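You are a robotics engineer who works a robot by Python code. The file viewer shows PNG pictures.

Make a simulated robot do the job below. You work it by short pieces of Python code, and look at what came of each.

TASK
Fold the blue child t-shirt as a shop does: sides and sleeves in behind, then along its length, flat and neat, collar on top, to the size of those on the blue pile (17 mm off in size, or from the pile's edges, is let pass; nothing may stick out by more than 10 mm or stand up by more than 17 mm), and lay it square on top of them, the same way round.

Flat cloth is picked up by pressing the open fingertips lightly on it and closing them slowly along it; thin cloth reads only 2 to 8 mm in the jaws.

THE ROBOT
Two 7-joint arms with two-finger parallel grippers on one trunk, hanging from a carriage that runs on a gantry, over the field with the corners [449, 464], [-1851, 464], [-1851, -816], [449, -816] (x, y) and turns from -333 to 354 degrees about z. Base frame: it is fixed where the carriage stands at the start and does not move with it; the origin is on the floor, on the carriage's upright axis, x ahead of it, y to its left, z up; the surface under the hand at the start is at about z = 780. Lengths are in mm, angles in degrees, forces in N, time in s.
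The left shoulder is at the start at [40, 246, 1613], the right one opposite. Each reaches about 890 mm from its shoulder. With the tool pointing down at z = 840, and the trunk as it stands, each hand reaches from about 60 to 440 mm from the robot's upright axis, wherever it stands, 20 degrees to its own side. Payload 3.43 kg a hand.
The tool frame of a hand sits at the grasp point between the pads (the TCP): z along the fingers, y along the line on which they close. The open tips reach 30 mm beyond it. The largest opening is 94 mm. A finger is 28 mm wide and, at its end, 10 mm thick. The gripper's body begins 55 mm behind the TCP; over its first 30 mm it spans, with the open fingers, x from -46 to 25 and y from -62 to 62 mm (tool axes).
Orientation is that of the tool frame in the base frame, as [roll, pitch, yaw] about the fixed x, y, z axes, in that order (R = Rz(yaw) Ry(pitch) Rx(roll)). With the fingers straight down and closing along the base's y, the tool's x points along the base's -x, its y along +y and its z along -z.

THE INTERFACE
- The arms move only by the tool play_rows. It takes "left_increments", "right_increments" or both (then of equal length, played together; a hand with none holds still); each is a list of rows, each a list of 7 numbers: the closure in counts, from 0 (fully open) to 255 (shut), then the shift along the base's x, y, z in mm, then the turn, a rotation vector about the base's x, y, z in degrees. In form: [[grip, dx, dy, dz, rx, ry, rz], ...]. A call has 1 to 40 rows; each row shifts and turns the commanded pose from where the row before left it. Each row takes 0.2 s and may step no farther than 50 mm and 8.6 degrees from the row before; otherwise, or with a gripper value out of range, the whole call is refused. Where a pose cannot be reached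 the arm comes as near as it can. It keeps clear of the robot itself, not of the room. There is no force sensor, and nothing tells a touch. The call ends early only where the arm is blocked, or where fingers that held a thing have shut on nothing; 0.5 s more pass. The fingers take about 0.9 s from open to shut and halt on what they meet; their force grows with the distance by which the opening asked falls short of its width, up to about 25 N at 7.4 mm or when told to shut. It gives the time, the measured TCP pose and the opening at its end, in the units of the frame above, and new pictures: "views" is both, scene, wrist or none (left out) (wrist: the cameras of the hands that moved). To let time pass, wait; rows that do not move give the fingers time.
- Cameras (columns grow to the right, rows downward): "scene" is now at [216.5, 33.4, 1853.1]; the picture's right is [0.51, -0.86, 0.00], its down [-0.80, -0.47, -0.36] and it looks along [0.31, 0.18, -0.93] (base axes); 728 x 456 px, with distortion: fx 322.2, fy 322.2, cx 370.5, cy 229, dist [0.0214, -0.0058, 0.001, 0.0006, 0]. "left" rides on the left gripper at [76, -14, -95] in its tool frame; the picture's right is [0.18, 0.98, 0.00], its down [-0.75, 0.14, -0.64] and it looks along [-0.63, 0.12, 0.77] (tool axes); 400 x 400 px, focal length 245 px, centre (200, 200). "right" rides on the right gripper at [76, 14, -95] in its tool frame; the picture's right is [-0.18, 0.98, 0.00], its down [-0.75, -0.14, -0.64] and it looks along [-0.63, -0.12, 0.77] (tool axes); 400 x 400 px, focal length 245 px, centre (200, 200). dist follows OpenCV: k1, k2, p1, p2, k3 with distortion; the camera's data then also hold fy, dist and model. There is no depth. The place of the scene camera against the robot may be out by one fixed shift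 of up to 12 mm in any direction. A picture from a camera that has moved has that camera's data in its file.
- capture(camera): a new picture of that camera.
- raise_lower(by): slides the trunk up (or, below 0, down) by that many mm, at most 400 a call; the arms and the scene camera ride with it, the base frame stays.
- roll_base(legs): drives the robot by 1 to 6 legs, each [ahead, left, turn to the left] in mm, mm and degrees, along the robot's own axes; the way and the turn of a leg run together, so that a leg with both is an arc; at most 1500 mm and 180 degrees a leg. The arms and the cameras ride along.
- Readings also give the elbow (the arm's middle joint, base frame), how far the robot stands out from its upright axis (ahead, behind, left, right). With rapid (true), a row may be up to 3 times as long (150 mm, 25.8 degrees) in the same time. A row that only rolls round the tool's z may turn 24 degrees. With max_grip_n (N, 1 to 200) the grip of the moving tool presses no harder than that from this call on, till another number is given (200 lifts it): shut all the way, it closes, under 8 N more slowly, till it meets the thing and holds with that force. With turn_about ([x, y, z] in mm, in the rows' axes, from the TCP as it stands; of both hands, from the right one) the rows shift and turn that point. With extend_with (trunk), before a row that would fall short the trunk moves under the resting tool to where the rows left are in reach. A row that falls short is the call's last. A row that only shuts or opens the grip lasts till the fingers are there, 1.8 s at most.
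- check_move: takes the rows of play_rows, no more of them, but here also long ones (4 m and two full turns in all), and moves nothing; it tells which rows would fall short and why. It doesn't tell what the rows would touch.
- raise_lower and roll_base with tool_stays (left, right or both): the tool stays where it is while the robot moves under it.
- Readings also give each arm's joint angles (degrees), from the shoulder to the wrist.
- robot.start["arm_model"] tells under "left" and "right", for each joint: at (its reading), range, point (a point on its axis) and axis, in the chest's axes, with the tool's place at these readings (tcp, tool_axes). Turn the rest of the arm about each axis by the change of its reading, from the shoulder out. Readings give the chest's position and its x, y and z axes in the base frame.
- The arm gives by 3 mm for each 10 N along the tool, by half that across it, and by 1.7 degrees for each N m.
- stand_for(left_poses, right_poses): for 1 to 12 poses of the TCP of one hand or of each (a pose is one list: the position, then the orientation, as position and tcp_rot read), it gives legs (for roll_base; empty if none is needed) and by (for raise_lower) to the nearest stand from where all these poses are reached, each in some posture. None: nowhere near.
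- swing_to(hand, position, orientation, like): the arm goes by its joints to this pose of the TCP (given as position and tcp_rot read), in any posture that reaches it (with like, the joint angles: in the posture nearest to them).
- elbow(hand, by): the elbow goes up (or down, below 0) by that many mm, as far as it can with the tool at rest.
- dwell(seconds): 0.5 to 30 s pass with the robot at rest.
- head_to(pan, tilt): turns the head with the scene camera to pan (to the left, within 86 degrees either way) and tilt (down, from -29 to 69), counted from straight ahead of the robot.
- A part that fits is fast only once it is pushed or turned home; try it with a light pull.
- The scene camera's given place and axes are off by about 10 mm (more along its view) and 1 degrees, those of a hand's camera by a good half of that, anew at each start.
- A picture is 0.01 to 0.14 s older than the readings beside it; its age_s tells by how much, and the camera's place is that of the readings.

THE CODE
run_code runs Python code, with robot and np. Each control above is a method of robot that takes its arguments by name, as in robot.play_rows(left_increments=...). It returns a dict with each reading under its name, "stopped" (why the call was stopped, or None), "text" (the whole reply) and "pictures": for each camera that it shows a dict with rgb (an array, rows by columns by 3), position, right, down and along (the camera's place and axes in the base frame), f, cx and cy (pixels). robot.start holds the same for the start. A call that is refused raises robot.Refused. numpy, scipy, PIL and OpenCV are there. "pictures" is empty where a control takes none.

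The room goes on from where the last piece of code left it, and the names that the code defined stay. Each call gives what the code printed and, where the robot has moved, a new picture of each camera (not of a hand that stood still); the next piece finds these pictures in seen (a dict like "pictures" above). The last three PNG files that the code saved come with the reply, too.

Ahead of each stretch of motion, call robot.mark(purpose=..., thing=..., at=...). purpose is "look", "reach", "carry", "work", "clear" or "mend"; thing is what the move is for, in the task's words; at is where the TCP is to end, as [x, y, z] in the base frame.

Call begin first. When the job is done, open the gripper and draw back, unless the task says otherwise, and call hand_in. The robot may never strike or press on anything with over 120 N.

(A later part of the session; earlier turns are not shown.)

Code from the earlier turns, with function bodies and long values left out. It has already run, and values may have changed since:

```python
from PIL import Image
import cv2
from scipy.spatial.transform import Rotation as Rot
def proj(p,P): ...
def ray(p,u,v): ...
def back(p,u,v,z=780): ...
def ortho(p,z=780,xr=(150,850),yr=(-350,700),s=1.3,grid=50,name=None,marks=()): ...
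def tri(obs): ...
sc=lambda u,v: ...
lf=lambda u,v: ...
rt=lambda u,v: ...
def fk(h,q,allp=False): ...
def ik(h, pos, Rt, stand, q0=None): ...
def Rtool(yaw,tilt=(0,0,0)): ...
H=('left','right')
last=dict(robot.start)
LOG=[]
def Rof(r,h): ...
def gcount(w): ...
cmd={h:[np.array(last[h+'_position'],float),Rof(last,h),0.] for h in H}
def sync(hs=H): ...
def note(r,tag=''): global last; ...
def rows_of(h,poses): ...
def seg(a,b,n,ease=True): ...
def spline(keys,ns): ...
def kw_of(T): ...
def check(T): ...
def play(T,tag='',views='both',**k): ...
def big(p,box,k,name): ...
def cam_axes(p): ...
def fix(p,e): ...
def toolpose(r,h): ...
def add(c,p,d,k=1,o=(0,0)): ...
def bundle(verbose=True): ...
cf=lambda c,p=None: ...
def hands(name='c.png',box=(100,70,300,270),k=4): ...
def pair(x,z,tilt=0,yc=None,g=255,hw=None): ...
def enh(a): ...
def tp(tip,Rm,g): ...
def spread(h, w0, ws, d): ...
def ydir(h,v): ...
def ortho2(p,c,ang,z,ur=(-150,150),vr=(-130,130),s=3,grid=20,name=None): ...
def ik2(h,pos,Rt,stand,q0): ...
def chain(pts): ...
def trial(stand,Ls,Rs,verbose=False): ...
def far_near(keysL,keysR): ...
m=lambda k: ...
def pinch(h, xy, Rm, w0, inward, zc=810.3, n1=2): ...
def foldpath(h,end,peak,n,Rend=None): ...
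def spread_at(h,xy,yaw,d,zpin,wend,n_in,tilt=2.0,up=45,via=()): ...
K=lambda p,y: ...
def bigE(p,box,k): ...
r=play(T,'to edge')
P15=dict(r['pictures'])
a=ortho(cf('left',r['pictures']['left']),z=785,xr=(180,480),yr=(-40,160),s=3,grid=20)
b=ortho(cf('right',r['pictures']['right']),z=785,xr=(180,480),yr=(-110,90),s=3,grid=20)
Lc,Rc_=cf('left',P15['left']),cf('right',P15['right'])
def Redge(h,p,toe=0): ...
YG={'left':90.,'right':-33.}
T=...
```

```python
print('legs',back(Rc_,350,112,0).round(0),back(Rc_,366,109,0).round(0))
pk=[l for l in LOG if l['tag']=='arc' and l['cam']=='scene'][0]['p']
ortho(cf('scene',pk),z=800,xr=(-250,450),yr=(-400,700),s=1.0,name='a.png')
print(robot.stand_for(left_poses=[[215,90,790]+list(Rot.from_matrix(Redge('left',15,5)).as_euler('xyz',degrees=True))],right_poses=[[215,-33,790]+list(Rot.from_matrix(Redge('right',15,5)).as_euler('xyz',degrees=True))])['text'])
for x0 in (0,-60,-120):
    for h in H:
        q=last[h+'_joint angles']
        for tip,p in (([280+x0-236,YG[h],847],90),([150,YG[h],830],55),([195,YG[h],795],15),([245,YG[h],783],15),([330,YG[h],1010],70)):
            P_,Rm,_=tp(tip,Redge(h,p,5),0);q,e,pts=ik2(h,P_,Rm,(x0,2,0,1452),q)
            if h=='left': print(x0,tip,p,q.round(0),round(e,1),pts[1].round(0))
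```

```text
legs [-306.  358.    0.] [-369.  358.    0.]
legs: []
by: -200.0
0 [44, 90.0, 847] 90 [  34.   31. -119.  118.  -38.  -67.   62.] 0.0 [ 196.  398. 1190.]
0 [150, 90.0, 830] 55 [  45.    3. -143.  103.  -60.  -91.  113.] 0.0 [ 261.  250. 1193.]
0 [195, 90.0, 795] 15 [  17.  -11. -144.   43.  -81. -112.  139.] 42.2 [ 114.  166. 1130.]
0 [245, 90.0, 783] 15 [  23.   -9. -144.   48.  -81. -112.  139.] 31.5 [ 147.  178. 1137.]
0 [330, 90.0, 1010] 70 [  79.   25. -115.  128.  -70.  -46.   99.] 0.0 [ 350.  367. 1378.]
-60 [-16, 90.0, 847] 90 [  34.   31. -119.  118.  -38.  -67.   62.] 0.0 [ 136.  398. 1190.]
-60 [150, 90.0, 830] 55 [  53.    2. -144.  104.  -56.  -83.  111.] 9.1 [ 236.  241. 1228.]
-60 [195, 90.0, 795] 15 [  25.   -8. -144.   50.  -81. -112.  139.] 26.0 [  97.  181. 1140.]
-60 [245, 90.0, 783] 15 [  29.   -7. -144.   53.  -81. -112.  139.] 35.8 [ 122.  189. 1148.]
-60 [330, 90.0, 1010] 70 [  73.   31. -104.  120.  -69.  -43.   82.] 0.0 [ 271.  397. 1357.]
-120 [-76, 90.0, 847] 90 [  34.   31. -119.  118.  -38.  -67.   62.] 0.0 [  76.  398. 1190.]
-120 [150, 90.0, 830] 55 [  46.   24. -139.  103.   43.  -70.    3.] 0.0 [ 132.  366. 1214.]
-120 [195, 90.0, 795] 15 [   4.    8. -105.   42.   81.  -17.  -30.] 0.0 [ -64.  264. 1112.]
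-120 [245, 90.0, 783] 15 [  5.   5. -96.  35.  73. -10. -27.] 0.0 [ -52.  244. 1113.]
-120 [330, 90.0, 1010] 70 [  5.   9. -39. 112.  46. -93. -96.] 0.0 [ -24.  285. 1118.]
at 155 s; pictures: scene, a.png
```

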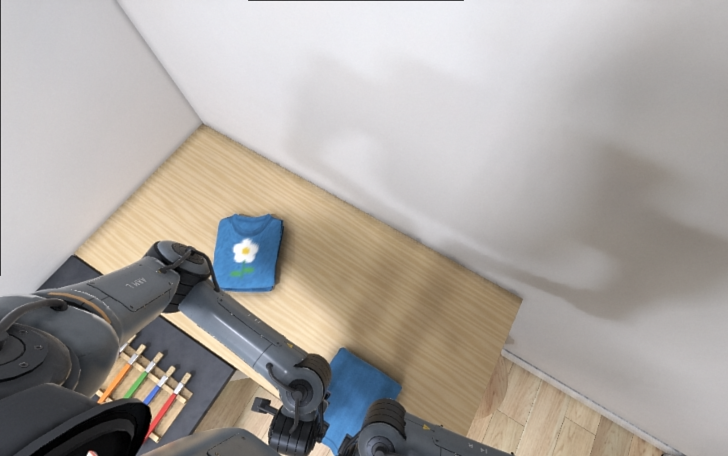

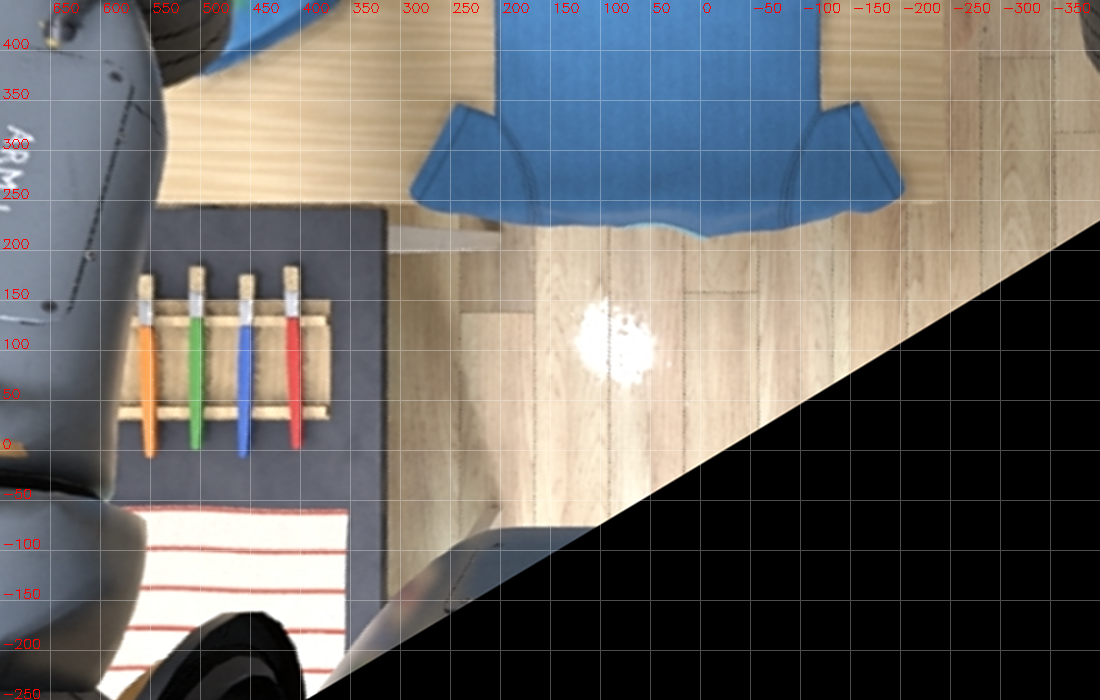

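```python
robot.mark(purpose='reach',thing='collar end of the folded t-shirt',at=[217.,90.,791.])
r=robot.roll_base(legs=[[-350,22,0]],tool_stays='both');note(r,'roll back');sync()
for p,toe in ((15,5),(10,5)):
    T={}
    for h in H:
        Rm=Redge(h,p,toe);s=1 if h=='left' else -1
        T[h]=spline([tuple(cmd[h]),tp([235,YG[h]+4*s,850],Redge(h,55,toe),gcount(70)),tp([195,YG[h]+4*s,795],Rm,gcount(70)),tp([243,YG[h],783],Rm,gcount(70))],[5,7,3])
    print(p,toe);check(T)
```

```text
roll back t 162.3 stopped None base [-105.2, 23.2, 0.4] chest [-107.1, 24.3, 1452.0]
   left [287.8, 90.8, 877.0] [-177.8, 0.0, 90.8] w 87.4 q [44.7, 16.8, -79.1, 73.9, -72.6, -37.7, 47.7] cmd [280.5  89.8 877.6]
   right [293.0, -36.2, 877.1] [177.7, 0.2, -89.6] w 87.4 q [52.8, 15.7, -92.3, 73.9, -67.5, -28.3, 52.7] cmd [285.5 -36.7 877.4]
15 5
left_increments 15 max step 22.9 7.5
right_increments 15 max step 22.9 7.5
every row is in reach
10 5
left_increments 15 max step 22.9 7.5
right_increments 15 max step 22.9 7.5
every row is in reach
at 162 s; pictures: scene, right, left
```

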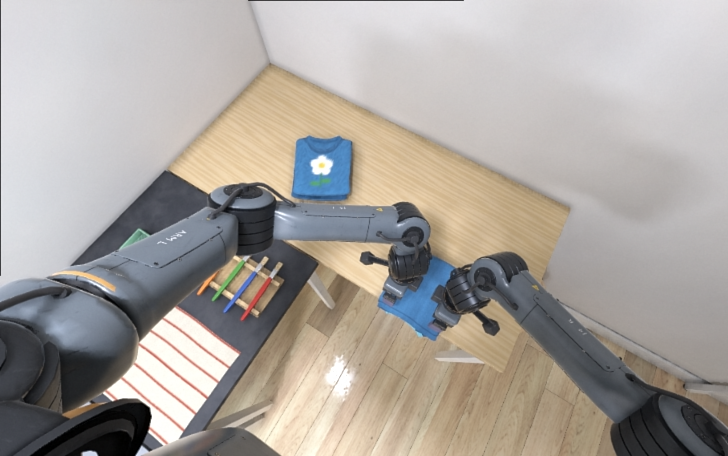

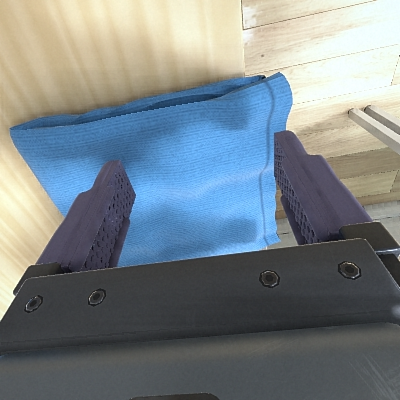

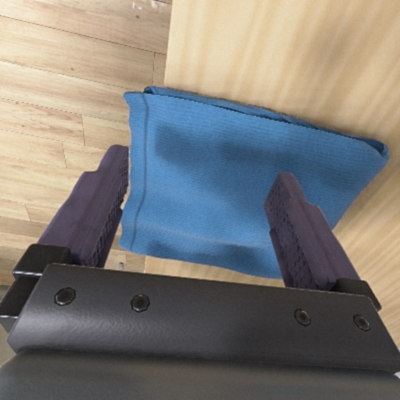

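```python
RE={h:Redge(h,12,5) for h in H}
T={h:spline([tuple(cmd[h]),tp([232,YG[h],848],Redge(h,55,5),gcount(74)),tp([200,YG[h]+(4 if h=='left' else -4),790],RE[h],gcount(64))],[5,7]) for h in H}
check(T)
r=play(T,'pre edge')
P16=dict(r['pictures']);hands(box=(0,0,400,280),k=2)
big(P16['scene'],(350,230,490,370),7,'a.png')
```

```text
left_increments 12 max step 17.7 7.5
right_increments 12 max step 19.1 7.5
every row is in reach
pre edge t 165.9 stopped None base [-105.2, 23.2, 0.4] chest [-106.9, 24.3, 1452.5]
   left [170.4, 96.1, 796.9] [102.0, 1.3, 85.0] w 63.4 q [1.3, -2.8, -109.1, 21.0, 82.0, -18.0, -19.4] cmd [170.8  96.6 796.2]
   right [170.9, -38.9, 796.2] [-102.1, 1.3, -85.0] w 63.8 q [0.8, -5.3, -109.2, 17.1, 81.2, -18.2, -17.9] cmd [170.8 -39.6 796.2]
at 166 s; pictures: scene, right, left, c.png, a.png
```

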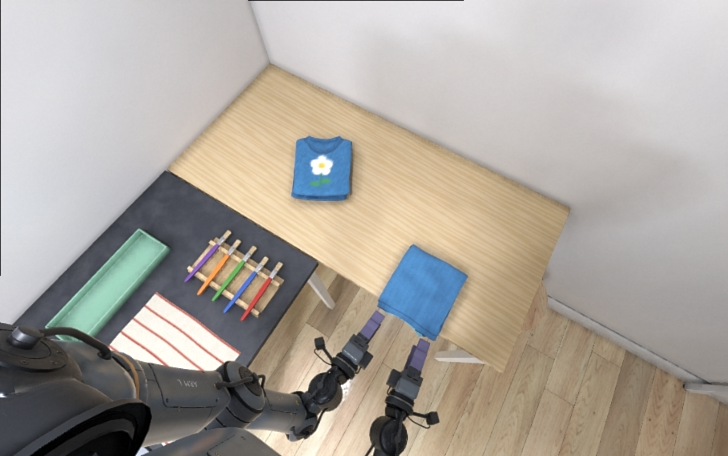

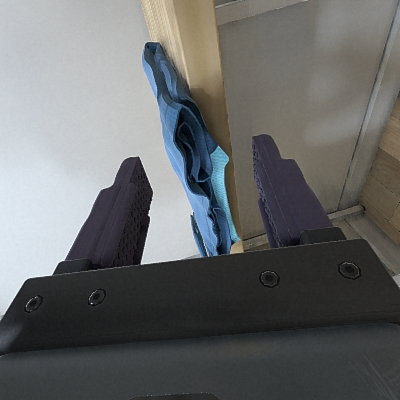

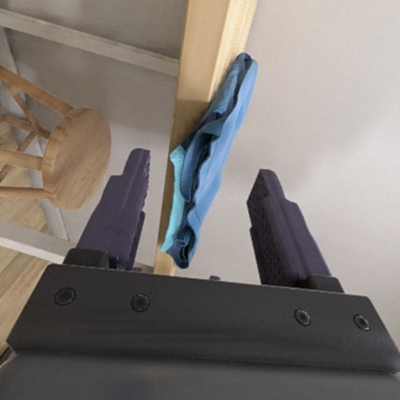

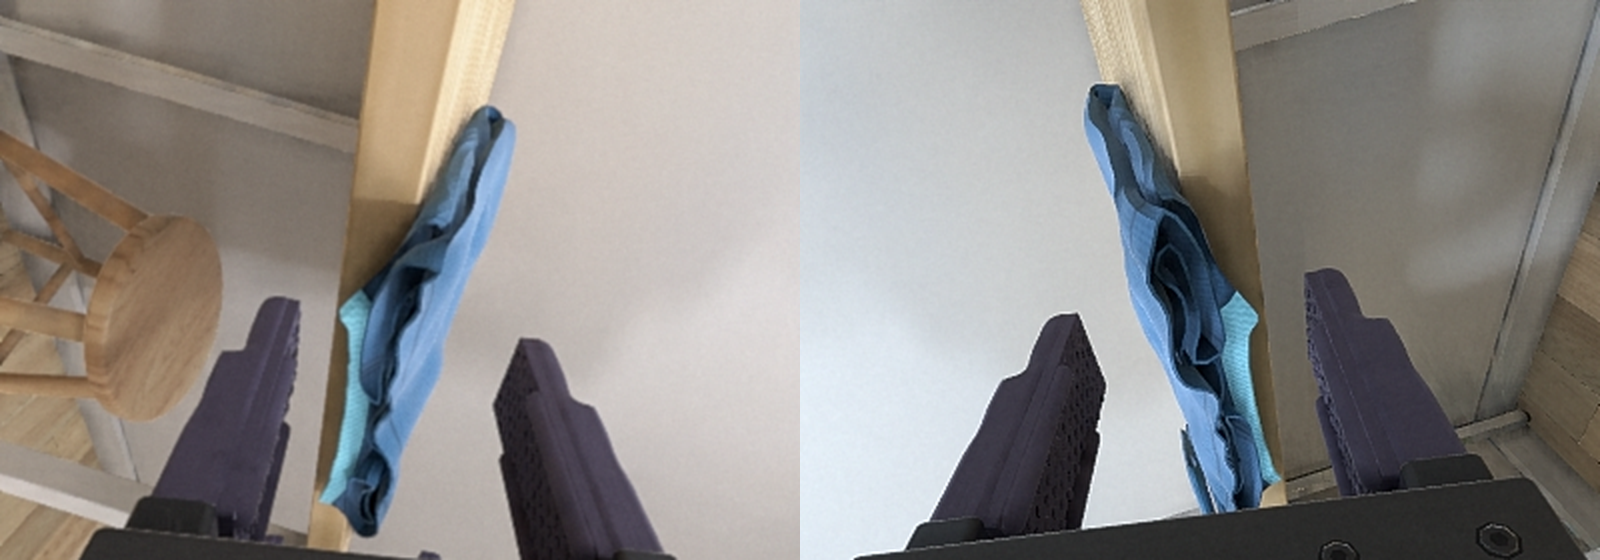

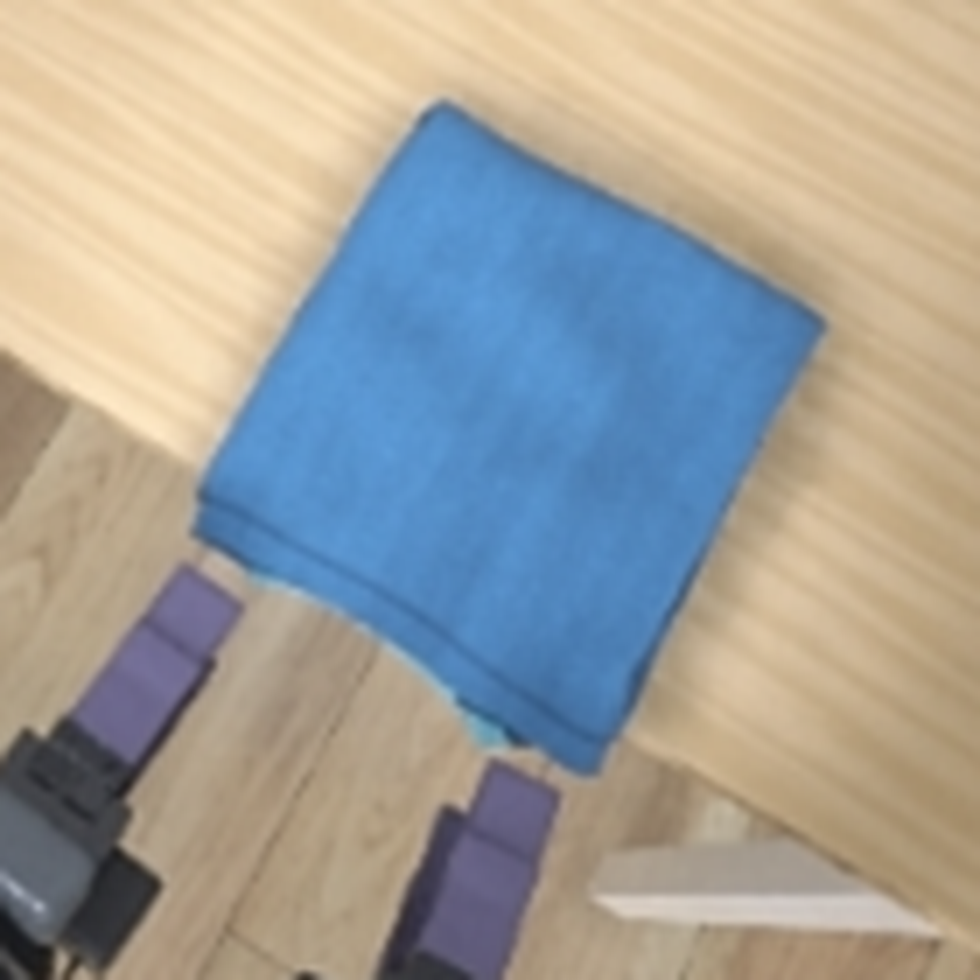

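```python
print(last['time'],last['left_position'],last['right_position'])
Lc,Rc_=cf('left',P16['left']),cf('right',P16['right'])
print('collar tip L',tri([(Lc,170,156.5),(Rc_,239.5,240)]))
print('collar tip R',tri([(Lc,161,250),(Rc_,229,159)]))
def backx(p,u,v,x):
    d=ray(p,u,v);o=np.array(p['position']);return (o+d*(x-o[0])/d[0]).round(1)
for x in (246,250):
    print(x,'L edge top/bottom',backx(Lc,230,2,x),backx(Lc,188,2,x),backx(Lc,209,100,x),backx(Lc,175,100,x),'R',backx(Rc_,172,2,x),backx(Rc_,213,2,x),backx(Rc_,224,90,x))
def front(p,x=225,name=None):
    s=5;yy,zz=np.meshgrid(150-np.arange(250*s)/s,830-np.arange(90*s)/s)
    uv=proj(p,np.stack([np.full_like(yy,x),yy,zz],-1)).astype(np.float32)
    o=cv2.remap(np.ascontiguousarray(p['rgb']),uv[...,0]-.5,uv[...,1]-.5,cv2.INTER_CUBIC)
    for z in range(750,830,10): cv2.line(o,(0,(830-z)*s),(40,(830-z)*s),(255,0,0),1);cv2.putText(o,str(z),(42,(830-z)*s+4),0,.45,(255,0,0),1)
    for y in range(-80,150,20): cv2.putText(o,str(y),((150-y)*s,12),0,.45,(255,0,0),1);cv2.line(o,((150-y)*s,0),((150-y)*s,25),(255,0,0),1)
    return o
Image.fromarray(np.vstack([front(Lc),front(Rc_)])).save('b.png')
Image.fromarray(ortho(cf('scene',P16['scene']),z=792,xr=(170,470),yr=(-110,160),s=3.5,grid=20)).save('a.png')
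```

```text
165.9 [170.4, 96.1, 796.9] [170.9, -38.9, 796.2]
collar tip L (array([224.80226685,  81.73343642, 764.22053845]), [0.2149490979452145, 0.2149490979453546])
collar tip R (array([216.49037356, -24.92823112, 768.35221472]), [1.3517414942868662, 1.351741494286884])
246 L edge top/bottom [246.  172.1 779.5] [246.  167.2 757.4] [246.  119.9 780.1] [246.  113.2 757.2] R [ 246.  -110.5  779.5] [ 246.  -106.   757.7] [246.  -58.9 757.2]
250 L edge top/bottom [250.  171.7 779. ] [250.  166.8 756.4] [250.  118.3 779.7] [250.  111.4 756.2] R [ 250.  -110.2  778.9] [ 250.  -105.6  756.6] [250.  -57.3 756.1]
at 166 s; pictures: b.png, a.png
```

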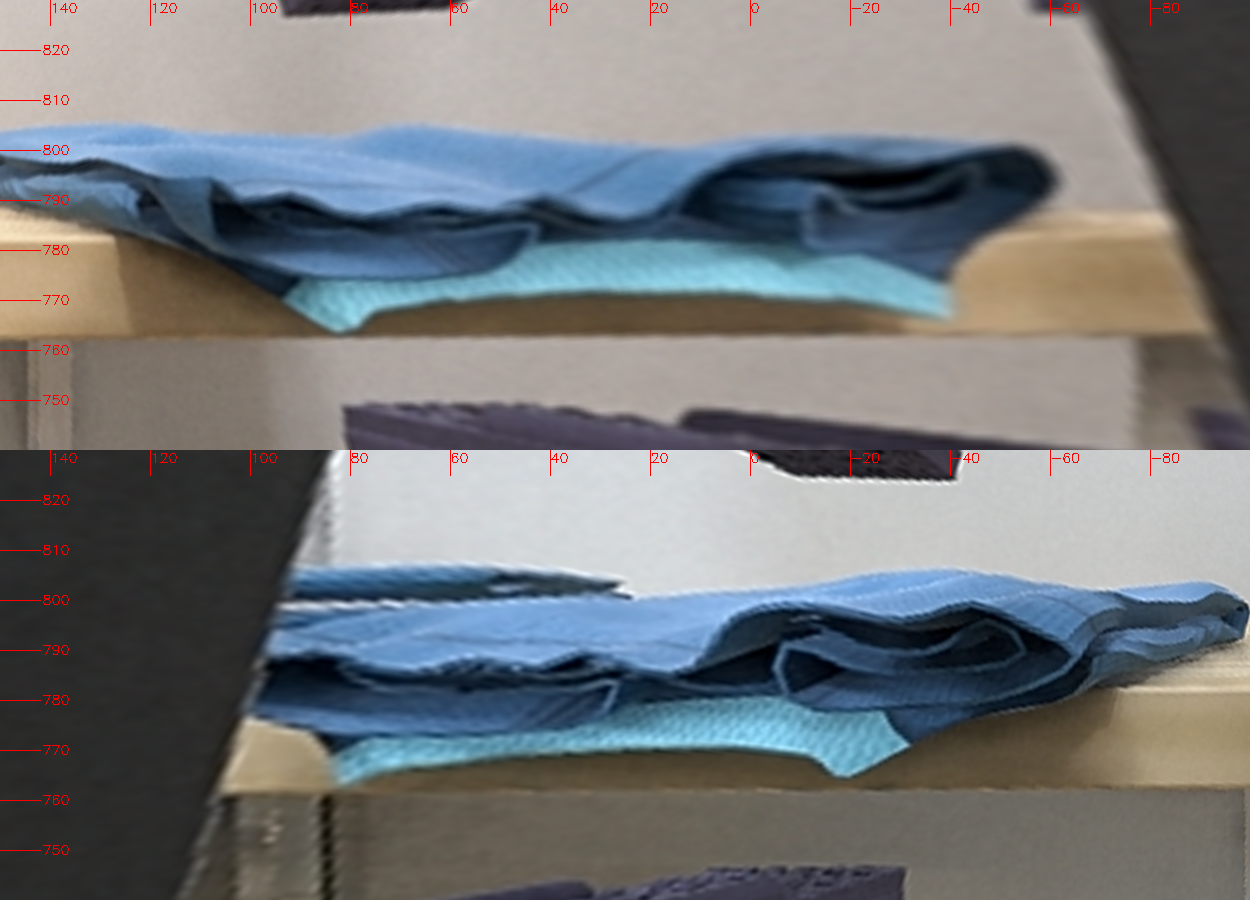

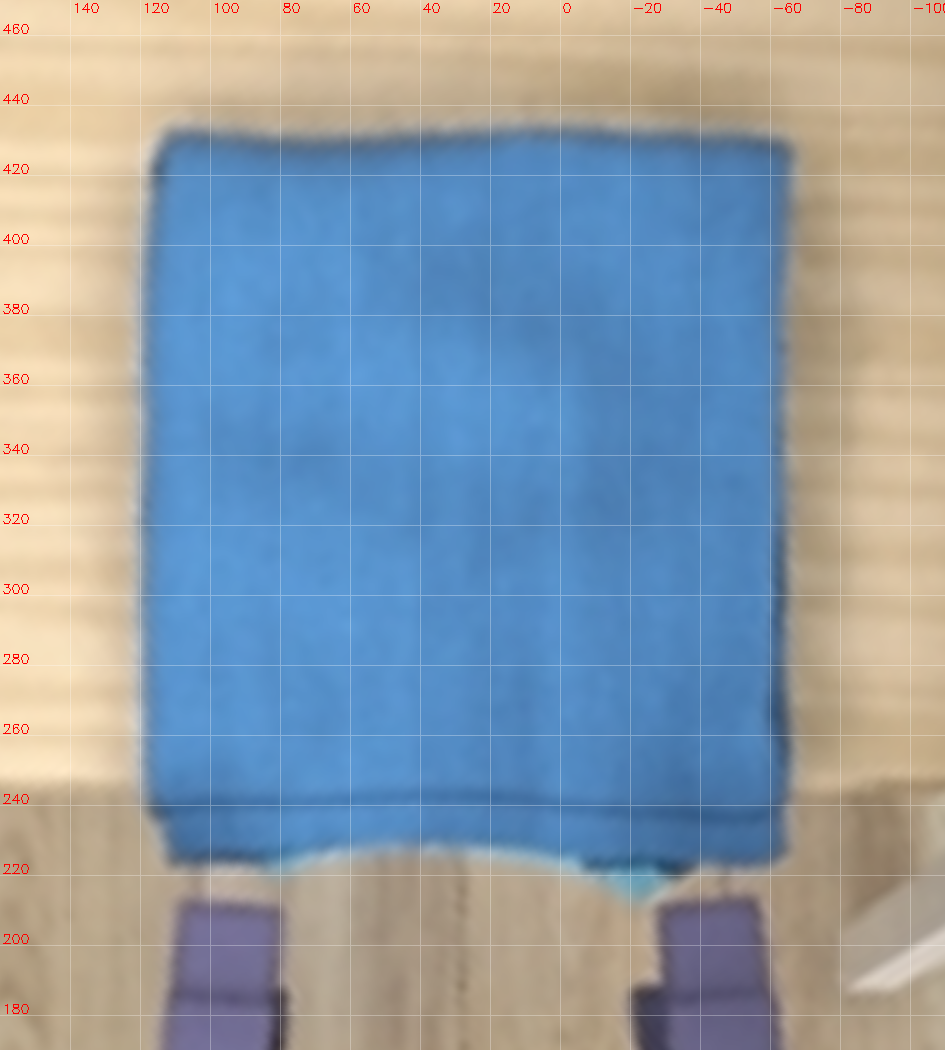

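```python
print(last['time'],last['left_position'],last['right_position'],cmd['left'][0].round(1),cmd['right'][0].round(1))
YG={'left':96.,'right':-41.}
for p in (12,5,0,-6):
    T={h:spline([tuple(cmd[h]),tp([212,YG[h],788],Redge(h,p,5),gcount(64)),tp([244,YG[h],786],Redge(h,p,5),gcount(64))],[4,3]) for h in H}
    print(p);check(T)
```

```text
165.9 [170.4, 96.1, 796.9] [170.9, -38.9, 796.2] [170.8  96.6 796.2] [170.8 -39.6 796.2]
12
left_increments 7 max step 13.4 0.0
right_increments 7 max step 13.4 0.0
every row is in reach
5
left_increments 7 max step 13.5 1.8
right_increments 7 max step 13.5 1.8
every row is in reach
0
left_increments 7 max step 13.5 3.0
right_increments 7 max step 13.5 3.0
left hand would fall short: row 4, 6, 7 (row 4: the arm would meet the robot's body; short by 5.0 mm and 3.0 degrees; another posture of the arm reaches the last pose; with extend_with the robot looks for a place from which the rows are in reach)
right hand would fall short: row 3, 4 (row 3: the arm would meet the robot's body; short by 3.0 mm and 2.0 degrees; the last pose is in reach with the trunk moved by -50.0 mm; with extend_with the robot looks for a place from which the rows are in reach)
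-6
left_increments 7 max step 13.5 4.5
right_increments 7 max step 13.5 4.5
left hand would fall short: row 3, 4, 5, 6, 7 (row 3: the arm would meet the robot's body; short by 5.0 mm and 5.0 degrees; the last pose is in reach with the trunk moved by -100.0 mm; with extend_with the robot looks for a place from which the rows are in reach)
right hand would fall short: row 3, 4 (row 3: the arm would meet the robot's body; short by 5.0 mm and 5.0 degrees; the last pose is in reach with the trunk moved by -100.0 mm; with extend_with the robot looks for a place from which the rows are in reach)
at 166 s; pictures: scene
```

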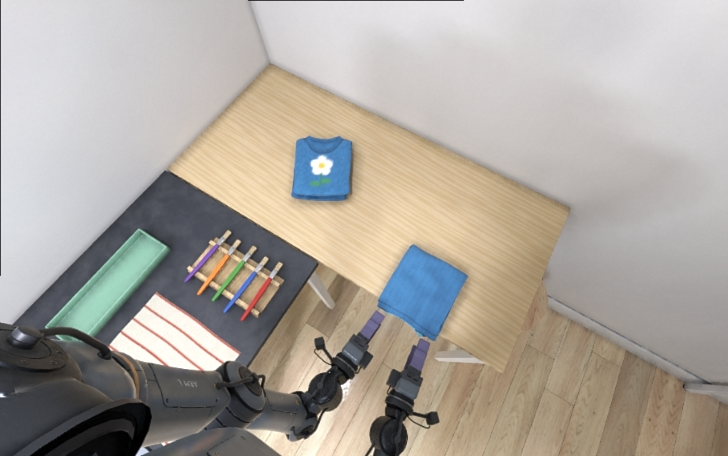

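```python
RE={h:Redge(h,5,5) for h in H}
T={h:spline([tuple(cmd[h]),tp([214,YG[h],787],RE[h],gcount(64)),tp([244.5,YG[h],785.5],RE[h],gcount(64))],[3,4]) for h in H}
T2={h:T[h]+spline([T[h][-1]]+[tp([x,YG[h],z],Redge(h,p,5),255) for x,z,p in ((250,830,25),(260,900,50),(245,985,70),(190,1030,78))],[4,4,4,3]) for h in H}
check(T2)
robot.mark(purpose='reach',thing='collar end of the folded t-shirt',at=[float(v) for v in T['left'][-1][0]])
r=play(T,'around edge')
P17=dict(r['pictures']);hands(box=(80,40,320,280),k=3)
for h in H: print(h,np.array(r[h+'_position'])+30*Rof(r,h)[:,2])
```

```text
left_increments 22 max step 26.7 6.3
right_increments 22 max step 26.7 6.3
every row is in reach
around edge t 171.9 stopped None base [-105.3, 23.2, 0.4] chest [-107.4, 24.3, 1452.1]
   left [214.1, 98.5, 788.4] [95.1, 0.2, 84.8] w 63.4 q [-10.5, -9.1, -27.2, 36.4, 36.4, 52.6, -71.2] cmd [214.7  98.6 788.1]
   right [213.9, -43.4, 787.9] [-95.0, 0.7, -85.1] w 63.8 q [-11.6, -10.2, -22.4, 38.0, 28.7, 54.3, -78.2] cmd [214.7 -43.6 788.1]
left [243.85740903  95.78251619 785.73318734]
right [243.67388853 -40.81541671 785.28552285]
at 172 s; pictures: scene, right, left, c.png
```

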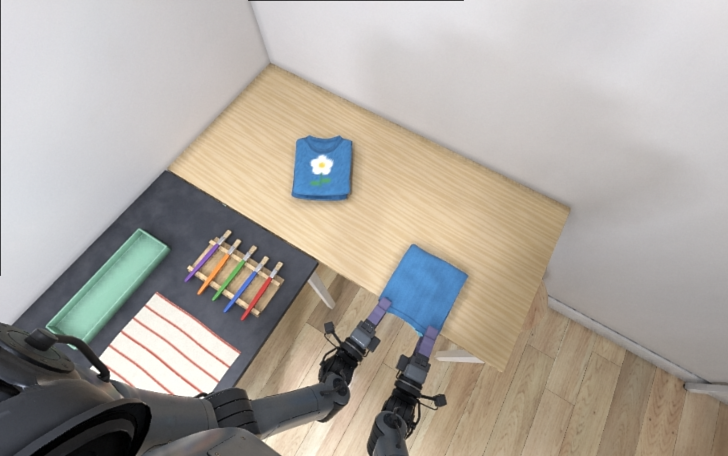

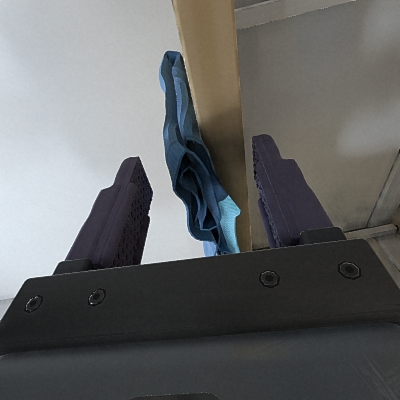

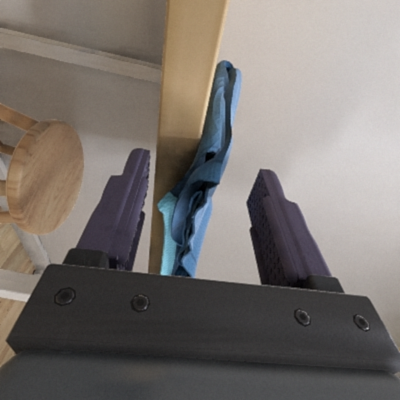

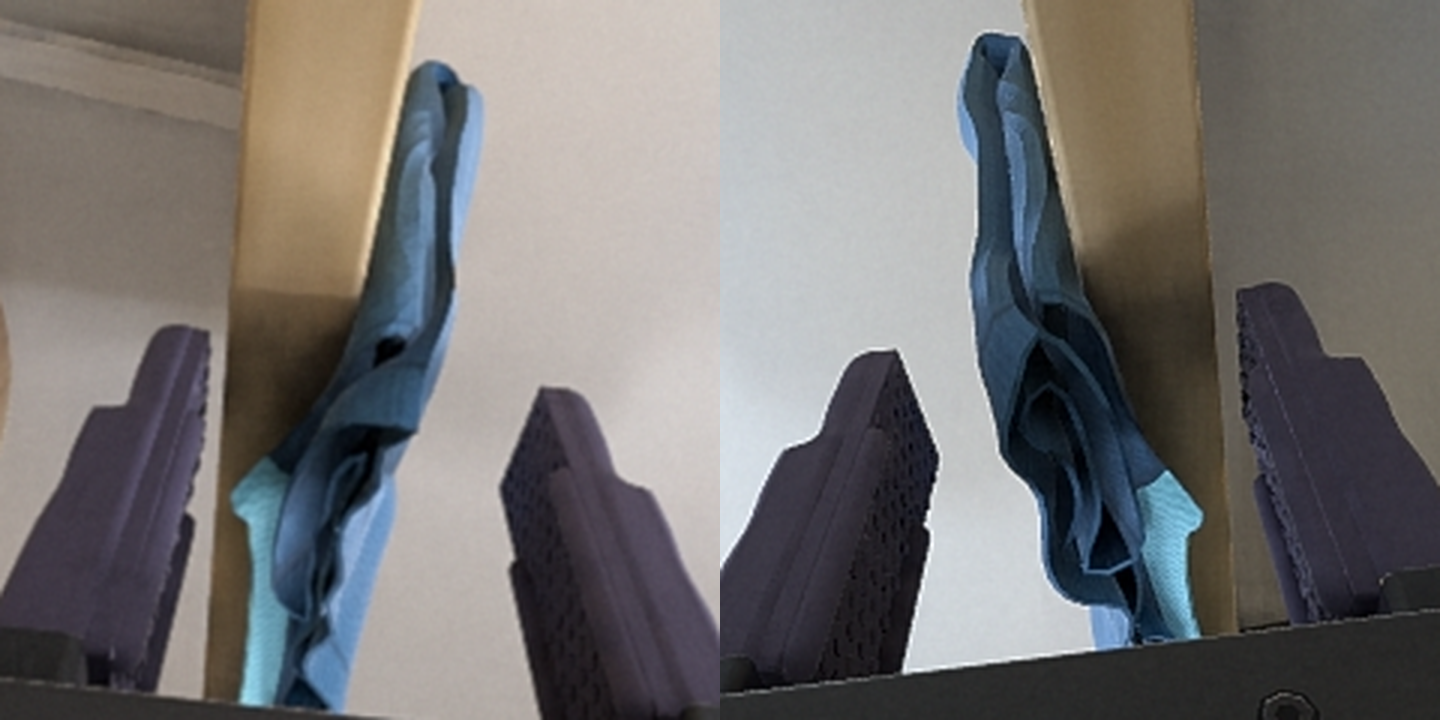

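```python
T={h:[(cmd[h][0]+[0.5*min(i,2),0,0],cmd[h][1],gcount(w)) for i,w in enumerate((54,44,34,25,16,0,0))] for h in H}
robot.mark(purpose='reach',thing='collar end of the folded t-shirt',at=[float(v) for v in T['left'][-1][0]])
r=play(T,'clamp')
hands(box=(110,40,290,280),k=4)
for h in H: print(h,np.array(r[h+'_position'])+30*Rof(r,h)[:,2])
Image.fromarray(ortho(cf('scene',r['pictures']['scene']),z=788,xr=(170,470),yr=(-110,160),s=3.5,grid=20)).save('a.png')
```

```text
clamp t 184.0 stopped None base [-105.3, 23.2, 0.4] chest [-107.2, 24.3, 1452.1]
   left [215.3, 99.1, 788.4] [95.1, 0.2, 84.8] w 6.7 q [-10.4, -9.0, -27.2, 36.4, 36.4, 52.5, -71.2] cmd [215.7  98.6 788.1]
   right [214.1, -43.1, 788.0] [-94.9, 0.7, -85.1] w 6.9 q [-11.6, -10.2, -22.4, 38.0, 28.7, 54.3, -78.2] cmd [215.7 -43.6 788.1]
left [245.05740903  96.38251619 785.73318734]
right [243.8784444  -40.51566577 785.43768355]
at 184 s; pictures: scene, right, left, c.png, a.png
```

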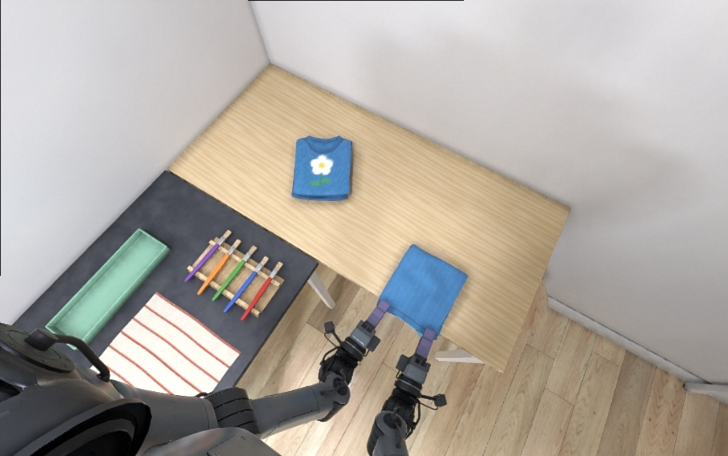

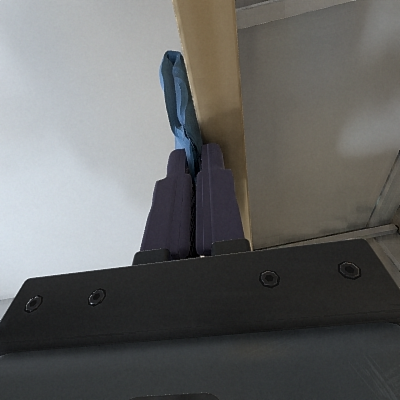

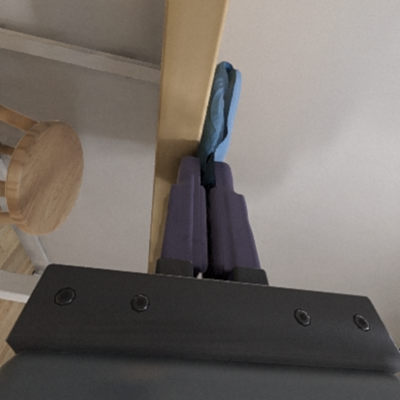

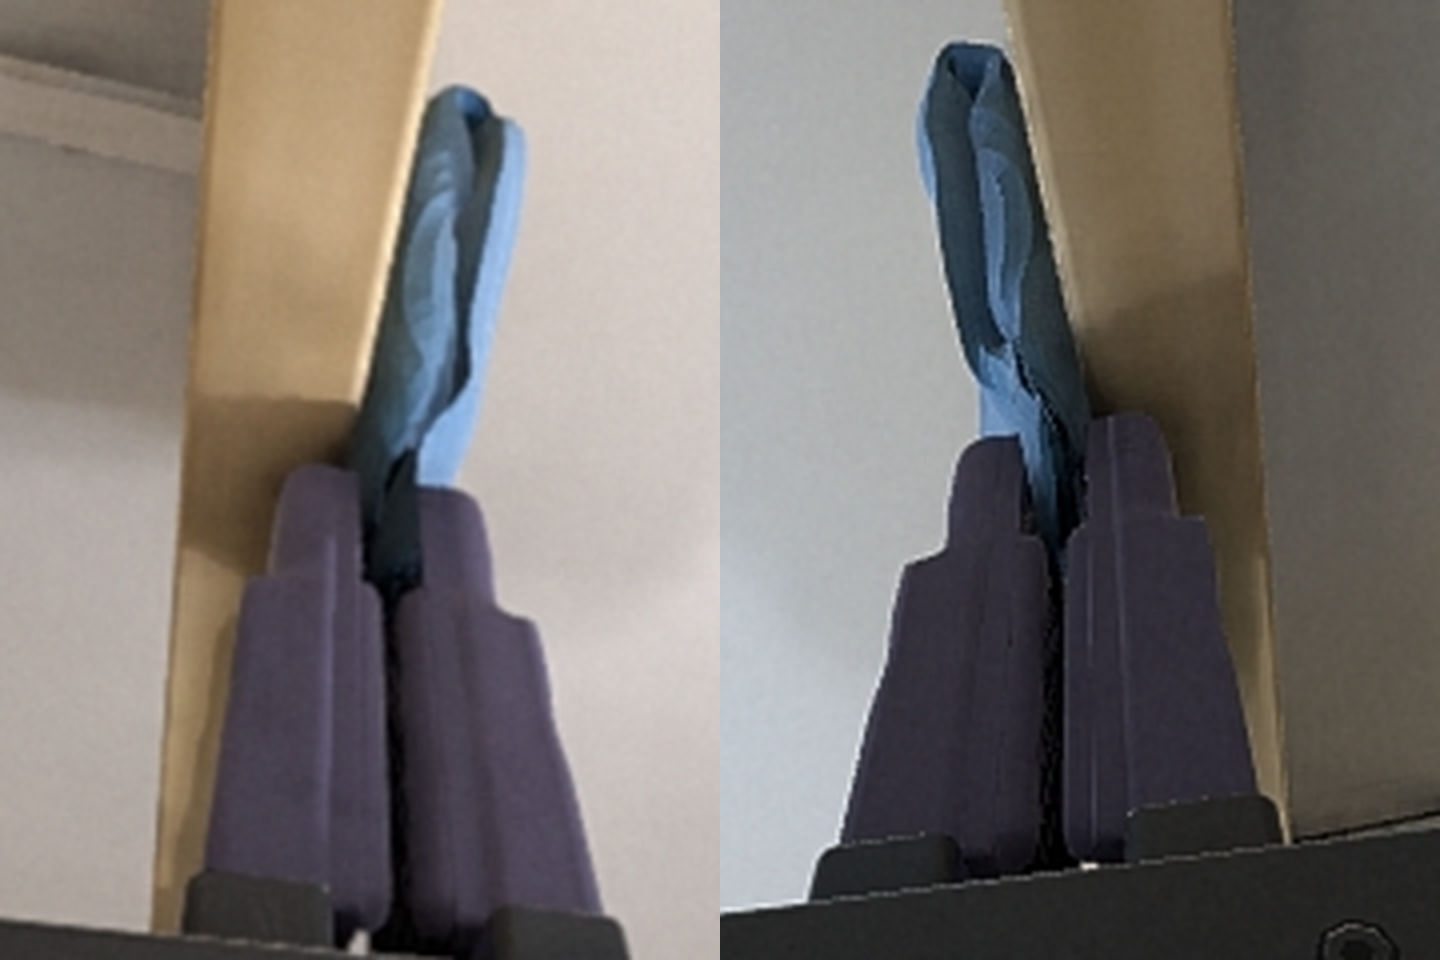

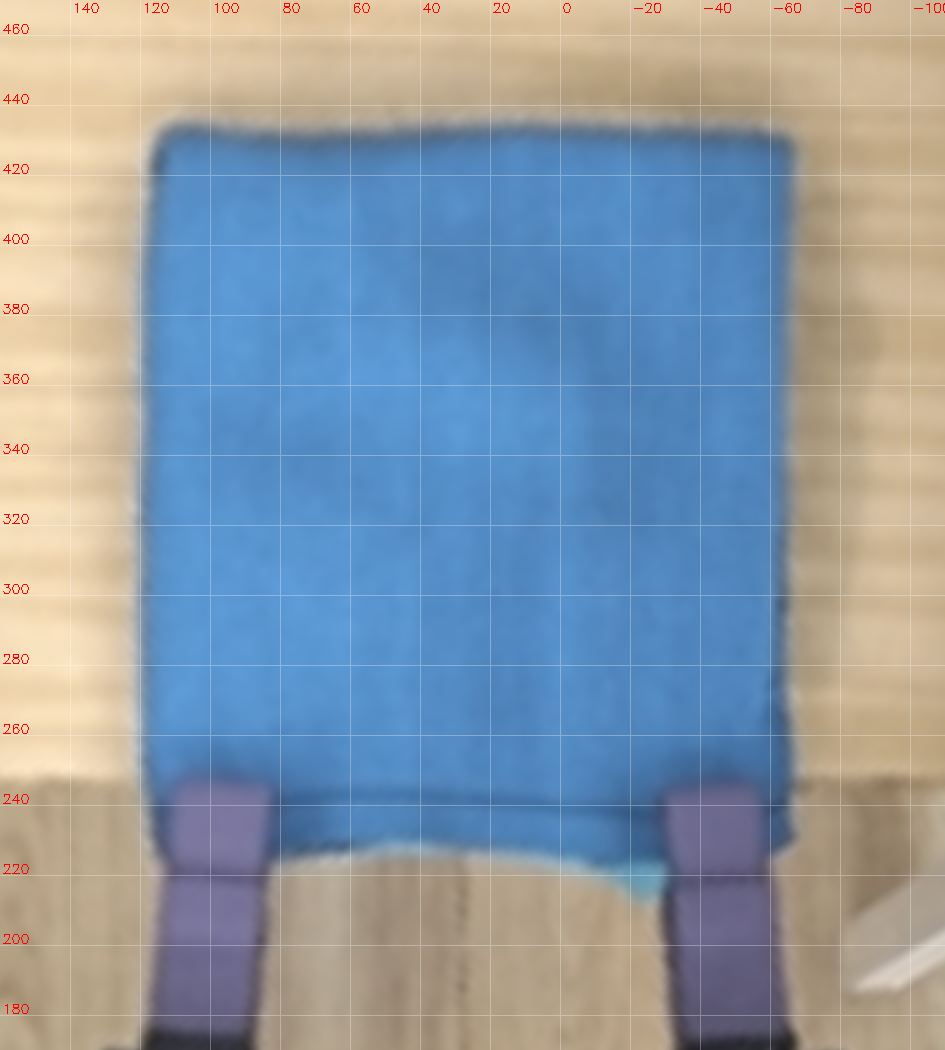

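```python
T={h:spline([tuple(cmd[h])]+[tp([x,YG[h],z],Redge(h,p,5),255) for x,z,p in ((242,797,8),(246,835,25),(254,900,50),(236,985,70),(185,1032,78))],[2,3,5,5,4]) for h in H}
check(T)
robot.mark(purpose='carry',thing='folded blue t-shirt',at=[float(v) for v in T['left'][-1][0]])
r=play(T,'lift packet')
hands(box=(80,0,320,280),k=3)
```

```text
left_increments 19 max step 19.4 5.7
right_increments 19 max step 19.4 5.7
left hand would fall short: row 14 (row 14: the arm would meet the other arm; short by 8.0 mm and 2.0 degrees; another posture of the arm reaches the last pose; with extend_with the robot looks for a place from which the rows are in reach)
right hand would fall short: row 15, 16, 17, 18, 19 (row 15: the arm would meet the robot's body; short by 13.0 mm and 3.0 degrees; another posture of the arm reaches the last pose; with extend_with the robot looks for a place from which the rows are in reach)
lift packet t 187.5 stopped None base [-105.3, 23.2, 0.4] chest [-107.2, 24.3, 1451.7]
   left [229.3, 98.6, 989.1] [154.2, 4.4, 87.6] w 6.7 q [-13.3, 5.3, -45.5, 118.3, 69.5, -69.0, -119.3] cmd [ 178.8   98.6 1061.2]
   right [227.3, -43.3, 998.1] [-156.0, 4.7, -87.9] w 6.7 q [-16.8, -7.8, -38.4, 118.2, 78.8, -64.9, -141.4] cmd [ 178.8  -43.6 1061.2]
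at 188 s; pictures: scene, right, left, c.png
```

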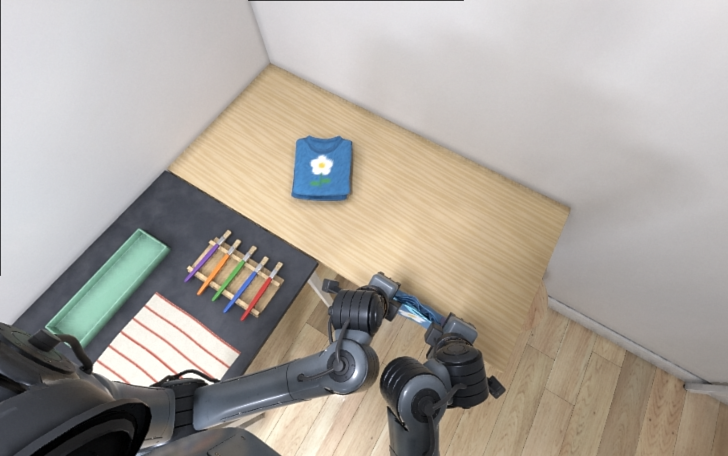

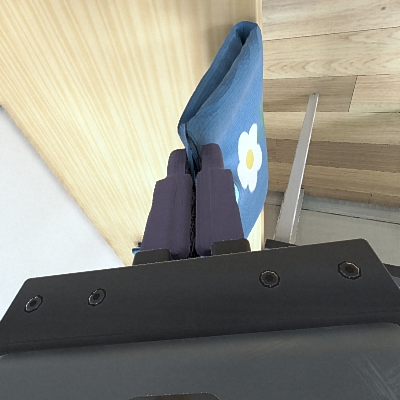

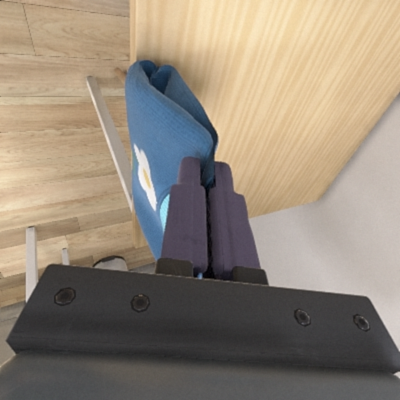

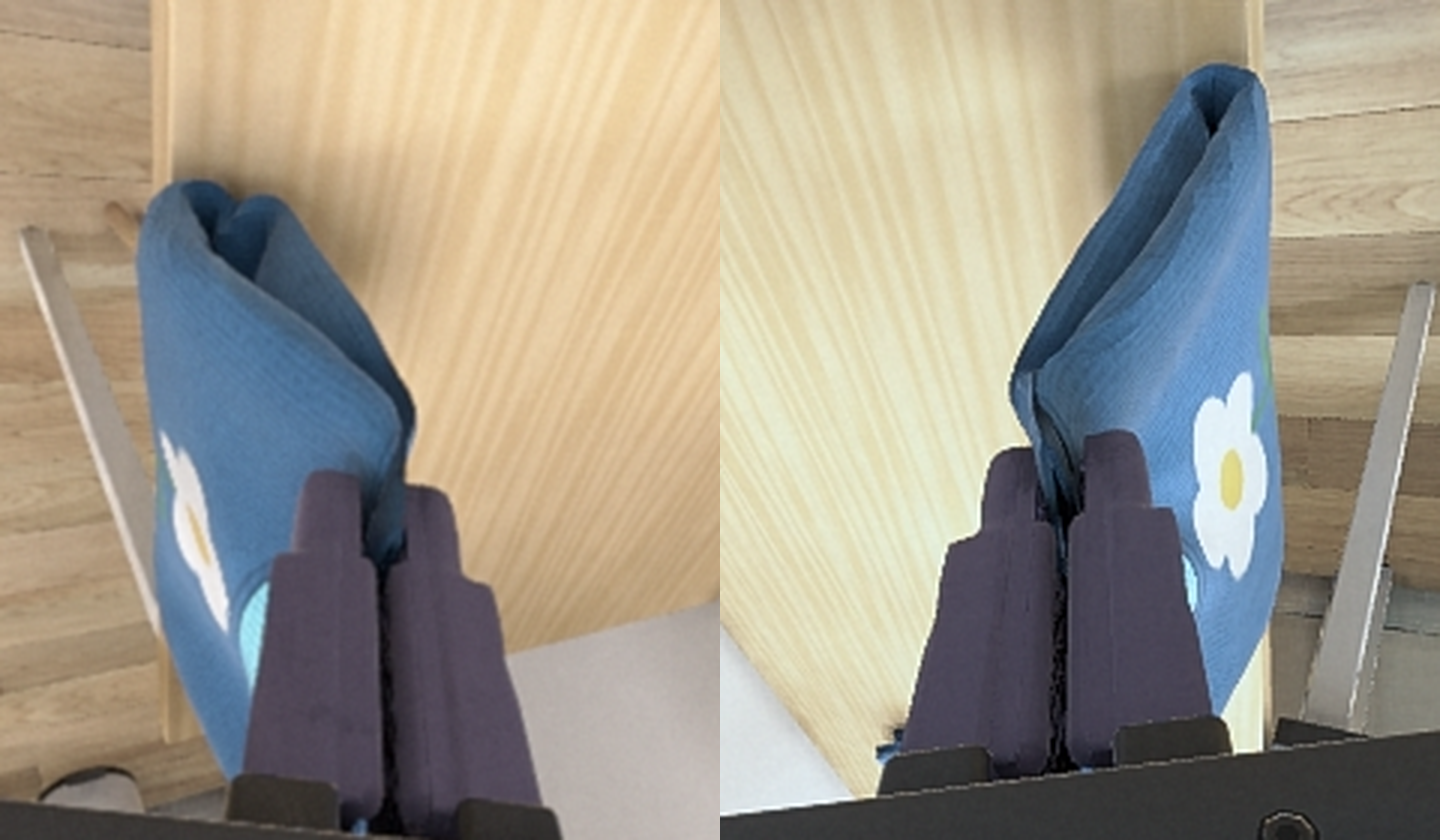

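```python
sync()
def tipof(h): return np.array(last[h+'_position'])+30*Rof(last,h)[:,2]
for h in H: print(h,tipof(h).round(1),last[h+'_elbow'])
def ok(T):
    t=robot.check_move(**kw_of(T))['text'];print(t);return t.strip().startswith('every row')
lev={h:spline([tuple(cmd[h]),tp([248,YG[h],966],Redge(h,62,5),255)],[2]) for h in H}
ok(lev)
# laying path emulated for a trunk 65 mm higher (first part)
T={h:lev[h]+spline([lev[h][-1]]+[tp([248+du,YG[h],z-65],Redge(h,p,5),255) for du,z,p in ((8,1000,66),(50,955,75),(110,905,88))],[3,3,4]) for h in H}
ok(T)
```

```text
left [242.3  96.  962.2] [-124.0, 280.0, 1116.0]
right [239.4 -40.6 970.8] [-140.0, -157.0, 1126.0]
every row is in reach
right hand would fall short: row 11 (row 11: the arm would meet the robot's body; short by 18.0 mm and 3.0 degrees; another posture of the arm reaches the last pose; with extend_with the robot looks for a place from which the rows are in reach)
at 189 s; pictures: scene
```

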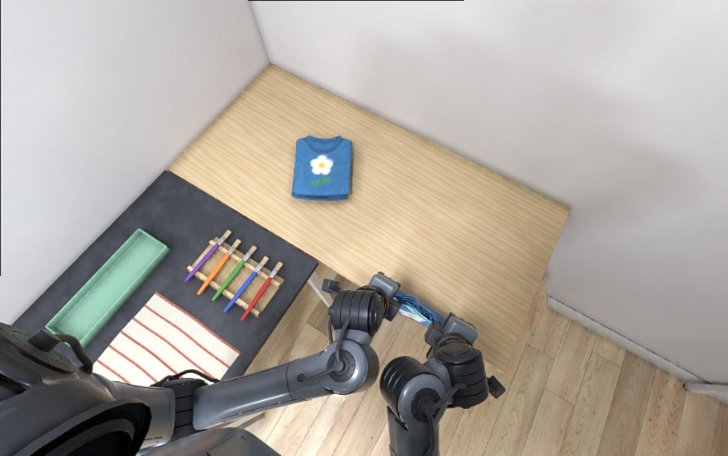

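```python
import inspect
Pc={c:robot.capture(camera=c)['pictures'][c] for c in ['scene','left','right']}
Image.fromarray(Pc['scene']['rgb']).resize((1456,912),Image.LANCZOS).save('a.png')
Image.fromarray(np.hstack([Pc['left']['rgb'],Pc['right']['rgb']])).resize((1600,800),Image.LANCZOS).save('b.png')
import json
am=robot.start['arm_model']
print(json.dumps(am)[:3000])
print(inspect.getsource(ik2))
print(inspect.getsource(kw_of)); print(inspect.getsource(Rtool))
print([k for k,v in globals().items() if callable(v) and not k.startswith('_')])
```

```text
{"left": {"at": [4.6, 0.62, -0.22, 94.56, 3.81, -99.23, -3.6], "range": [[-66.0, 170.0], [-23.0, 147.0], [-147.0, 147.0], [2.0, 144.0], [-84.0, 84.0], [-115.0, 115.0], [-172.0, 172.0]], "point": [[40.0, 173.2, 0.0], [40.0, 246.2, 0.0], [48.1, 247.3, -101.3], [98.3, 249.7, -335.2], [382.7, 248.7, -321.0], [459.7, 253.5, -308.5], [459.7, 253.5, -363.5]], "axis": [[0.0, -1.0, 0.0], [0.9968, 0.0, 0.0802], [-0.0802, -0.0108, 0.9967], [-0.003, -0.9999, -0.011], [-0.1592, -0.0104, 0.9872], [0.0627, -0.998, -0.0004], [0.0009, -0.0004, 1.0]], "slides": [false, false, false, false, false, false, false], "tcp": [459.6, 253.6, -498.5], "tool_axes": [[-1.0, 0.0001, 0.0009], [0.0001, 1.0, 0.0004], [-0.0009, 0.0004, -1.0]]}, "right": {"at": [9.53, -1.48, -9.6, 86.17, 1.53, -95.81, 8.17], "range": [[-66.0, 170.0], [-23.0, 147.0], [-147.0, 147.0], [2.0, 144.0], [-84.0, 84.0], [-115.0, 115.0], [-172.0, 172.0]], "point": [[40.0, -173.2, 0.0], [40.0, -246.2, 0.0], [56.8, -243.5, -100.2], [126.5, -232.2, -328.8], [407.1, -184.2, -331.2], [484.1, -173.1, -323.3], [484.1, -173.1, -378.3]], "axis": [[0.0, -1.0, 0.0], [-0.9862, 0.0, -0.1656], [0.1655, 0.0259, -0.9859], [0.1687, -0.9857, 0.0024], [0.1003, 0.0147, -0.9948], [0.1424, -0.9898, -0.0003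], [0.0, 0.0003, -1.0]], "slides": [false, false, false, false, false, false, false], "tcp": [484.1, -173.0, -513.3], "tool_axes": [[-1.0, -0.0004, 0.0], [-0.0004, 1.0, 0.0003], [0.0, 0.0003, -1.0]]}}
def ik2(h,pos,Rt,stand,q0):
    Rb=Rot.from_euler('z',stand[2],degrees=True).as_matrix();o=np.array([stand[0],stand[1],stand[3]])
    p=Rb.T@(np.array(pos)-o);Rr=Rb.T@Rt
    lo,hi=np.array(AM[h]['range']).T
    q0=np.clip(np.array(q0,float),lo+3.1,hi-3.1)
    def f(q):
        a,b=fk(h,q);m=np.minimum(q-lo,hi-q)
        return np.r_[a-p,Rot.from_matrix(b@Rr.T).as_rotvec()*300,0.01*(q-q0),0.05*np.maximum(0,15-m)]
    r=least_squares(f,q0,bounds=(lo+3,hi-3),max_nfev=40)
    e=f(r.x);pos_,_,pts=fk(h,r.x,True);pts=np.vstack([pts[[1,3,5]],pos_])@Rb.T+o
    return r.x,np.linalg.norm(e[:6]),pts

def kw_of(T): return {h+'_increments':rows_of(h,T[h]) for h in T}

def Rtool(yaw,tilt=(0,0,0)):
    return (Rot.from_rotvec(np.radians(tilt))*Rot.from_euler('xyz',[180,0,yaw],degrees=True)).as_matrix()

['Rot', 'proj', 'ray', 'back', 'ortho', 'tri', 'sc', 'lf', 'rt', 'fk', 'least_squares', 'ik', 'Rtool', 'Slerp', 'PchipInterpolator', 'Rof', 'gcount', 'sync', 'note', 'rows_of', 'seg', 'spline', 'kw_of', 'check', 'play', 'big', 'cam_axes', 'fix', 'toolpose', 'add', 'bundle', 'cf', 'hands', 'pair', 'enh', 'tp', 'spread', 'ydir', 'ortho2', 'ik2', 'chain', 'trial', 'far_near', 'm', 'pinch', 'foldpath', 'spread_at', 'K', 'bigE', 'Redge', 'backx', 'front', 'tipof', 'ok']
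at 189 s; pictures: a.png, b.png
```

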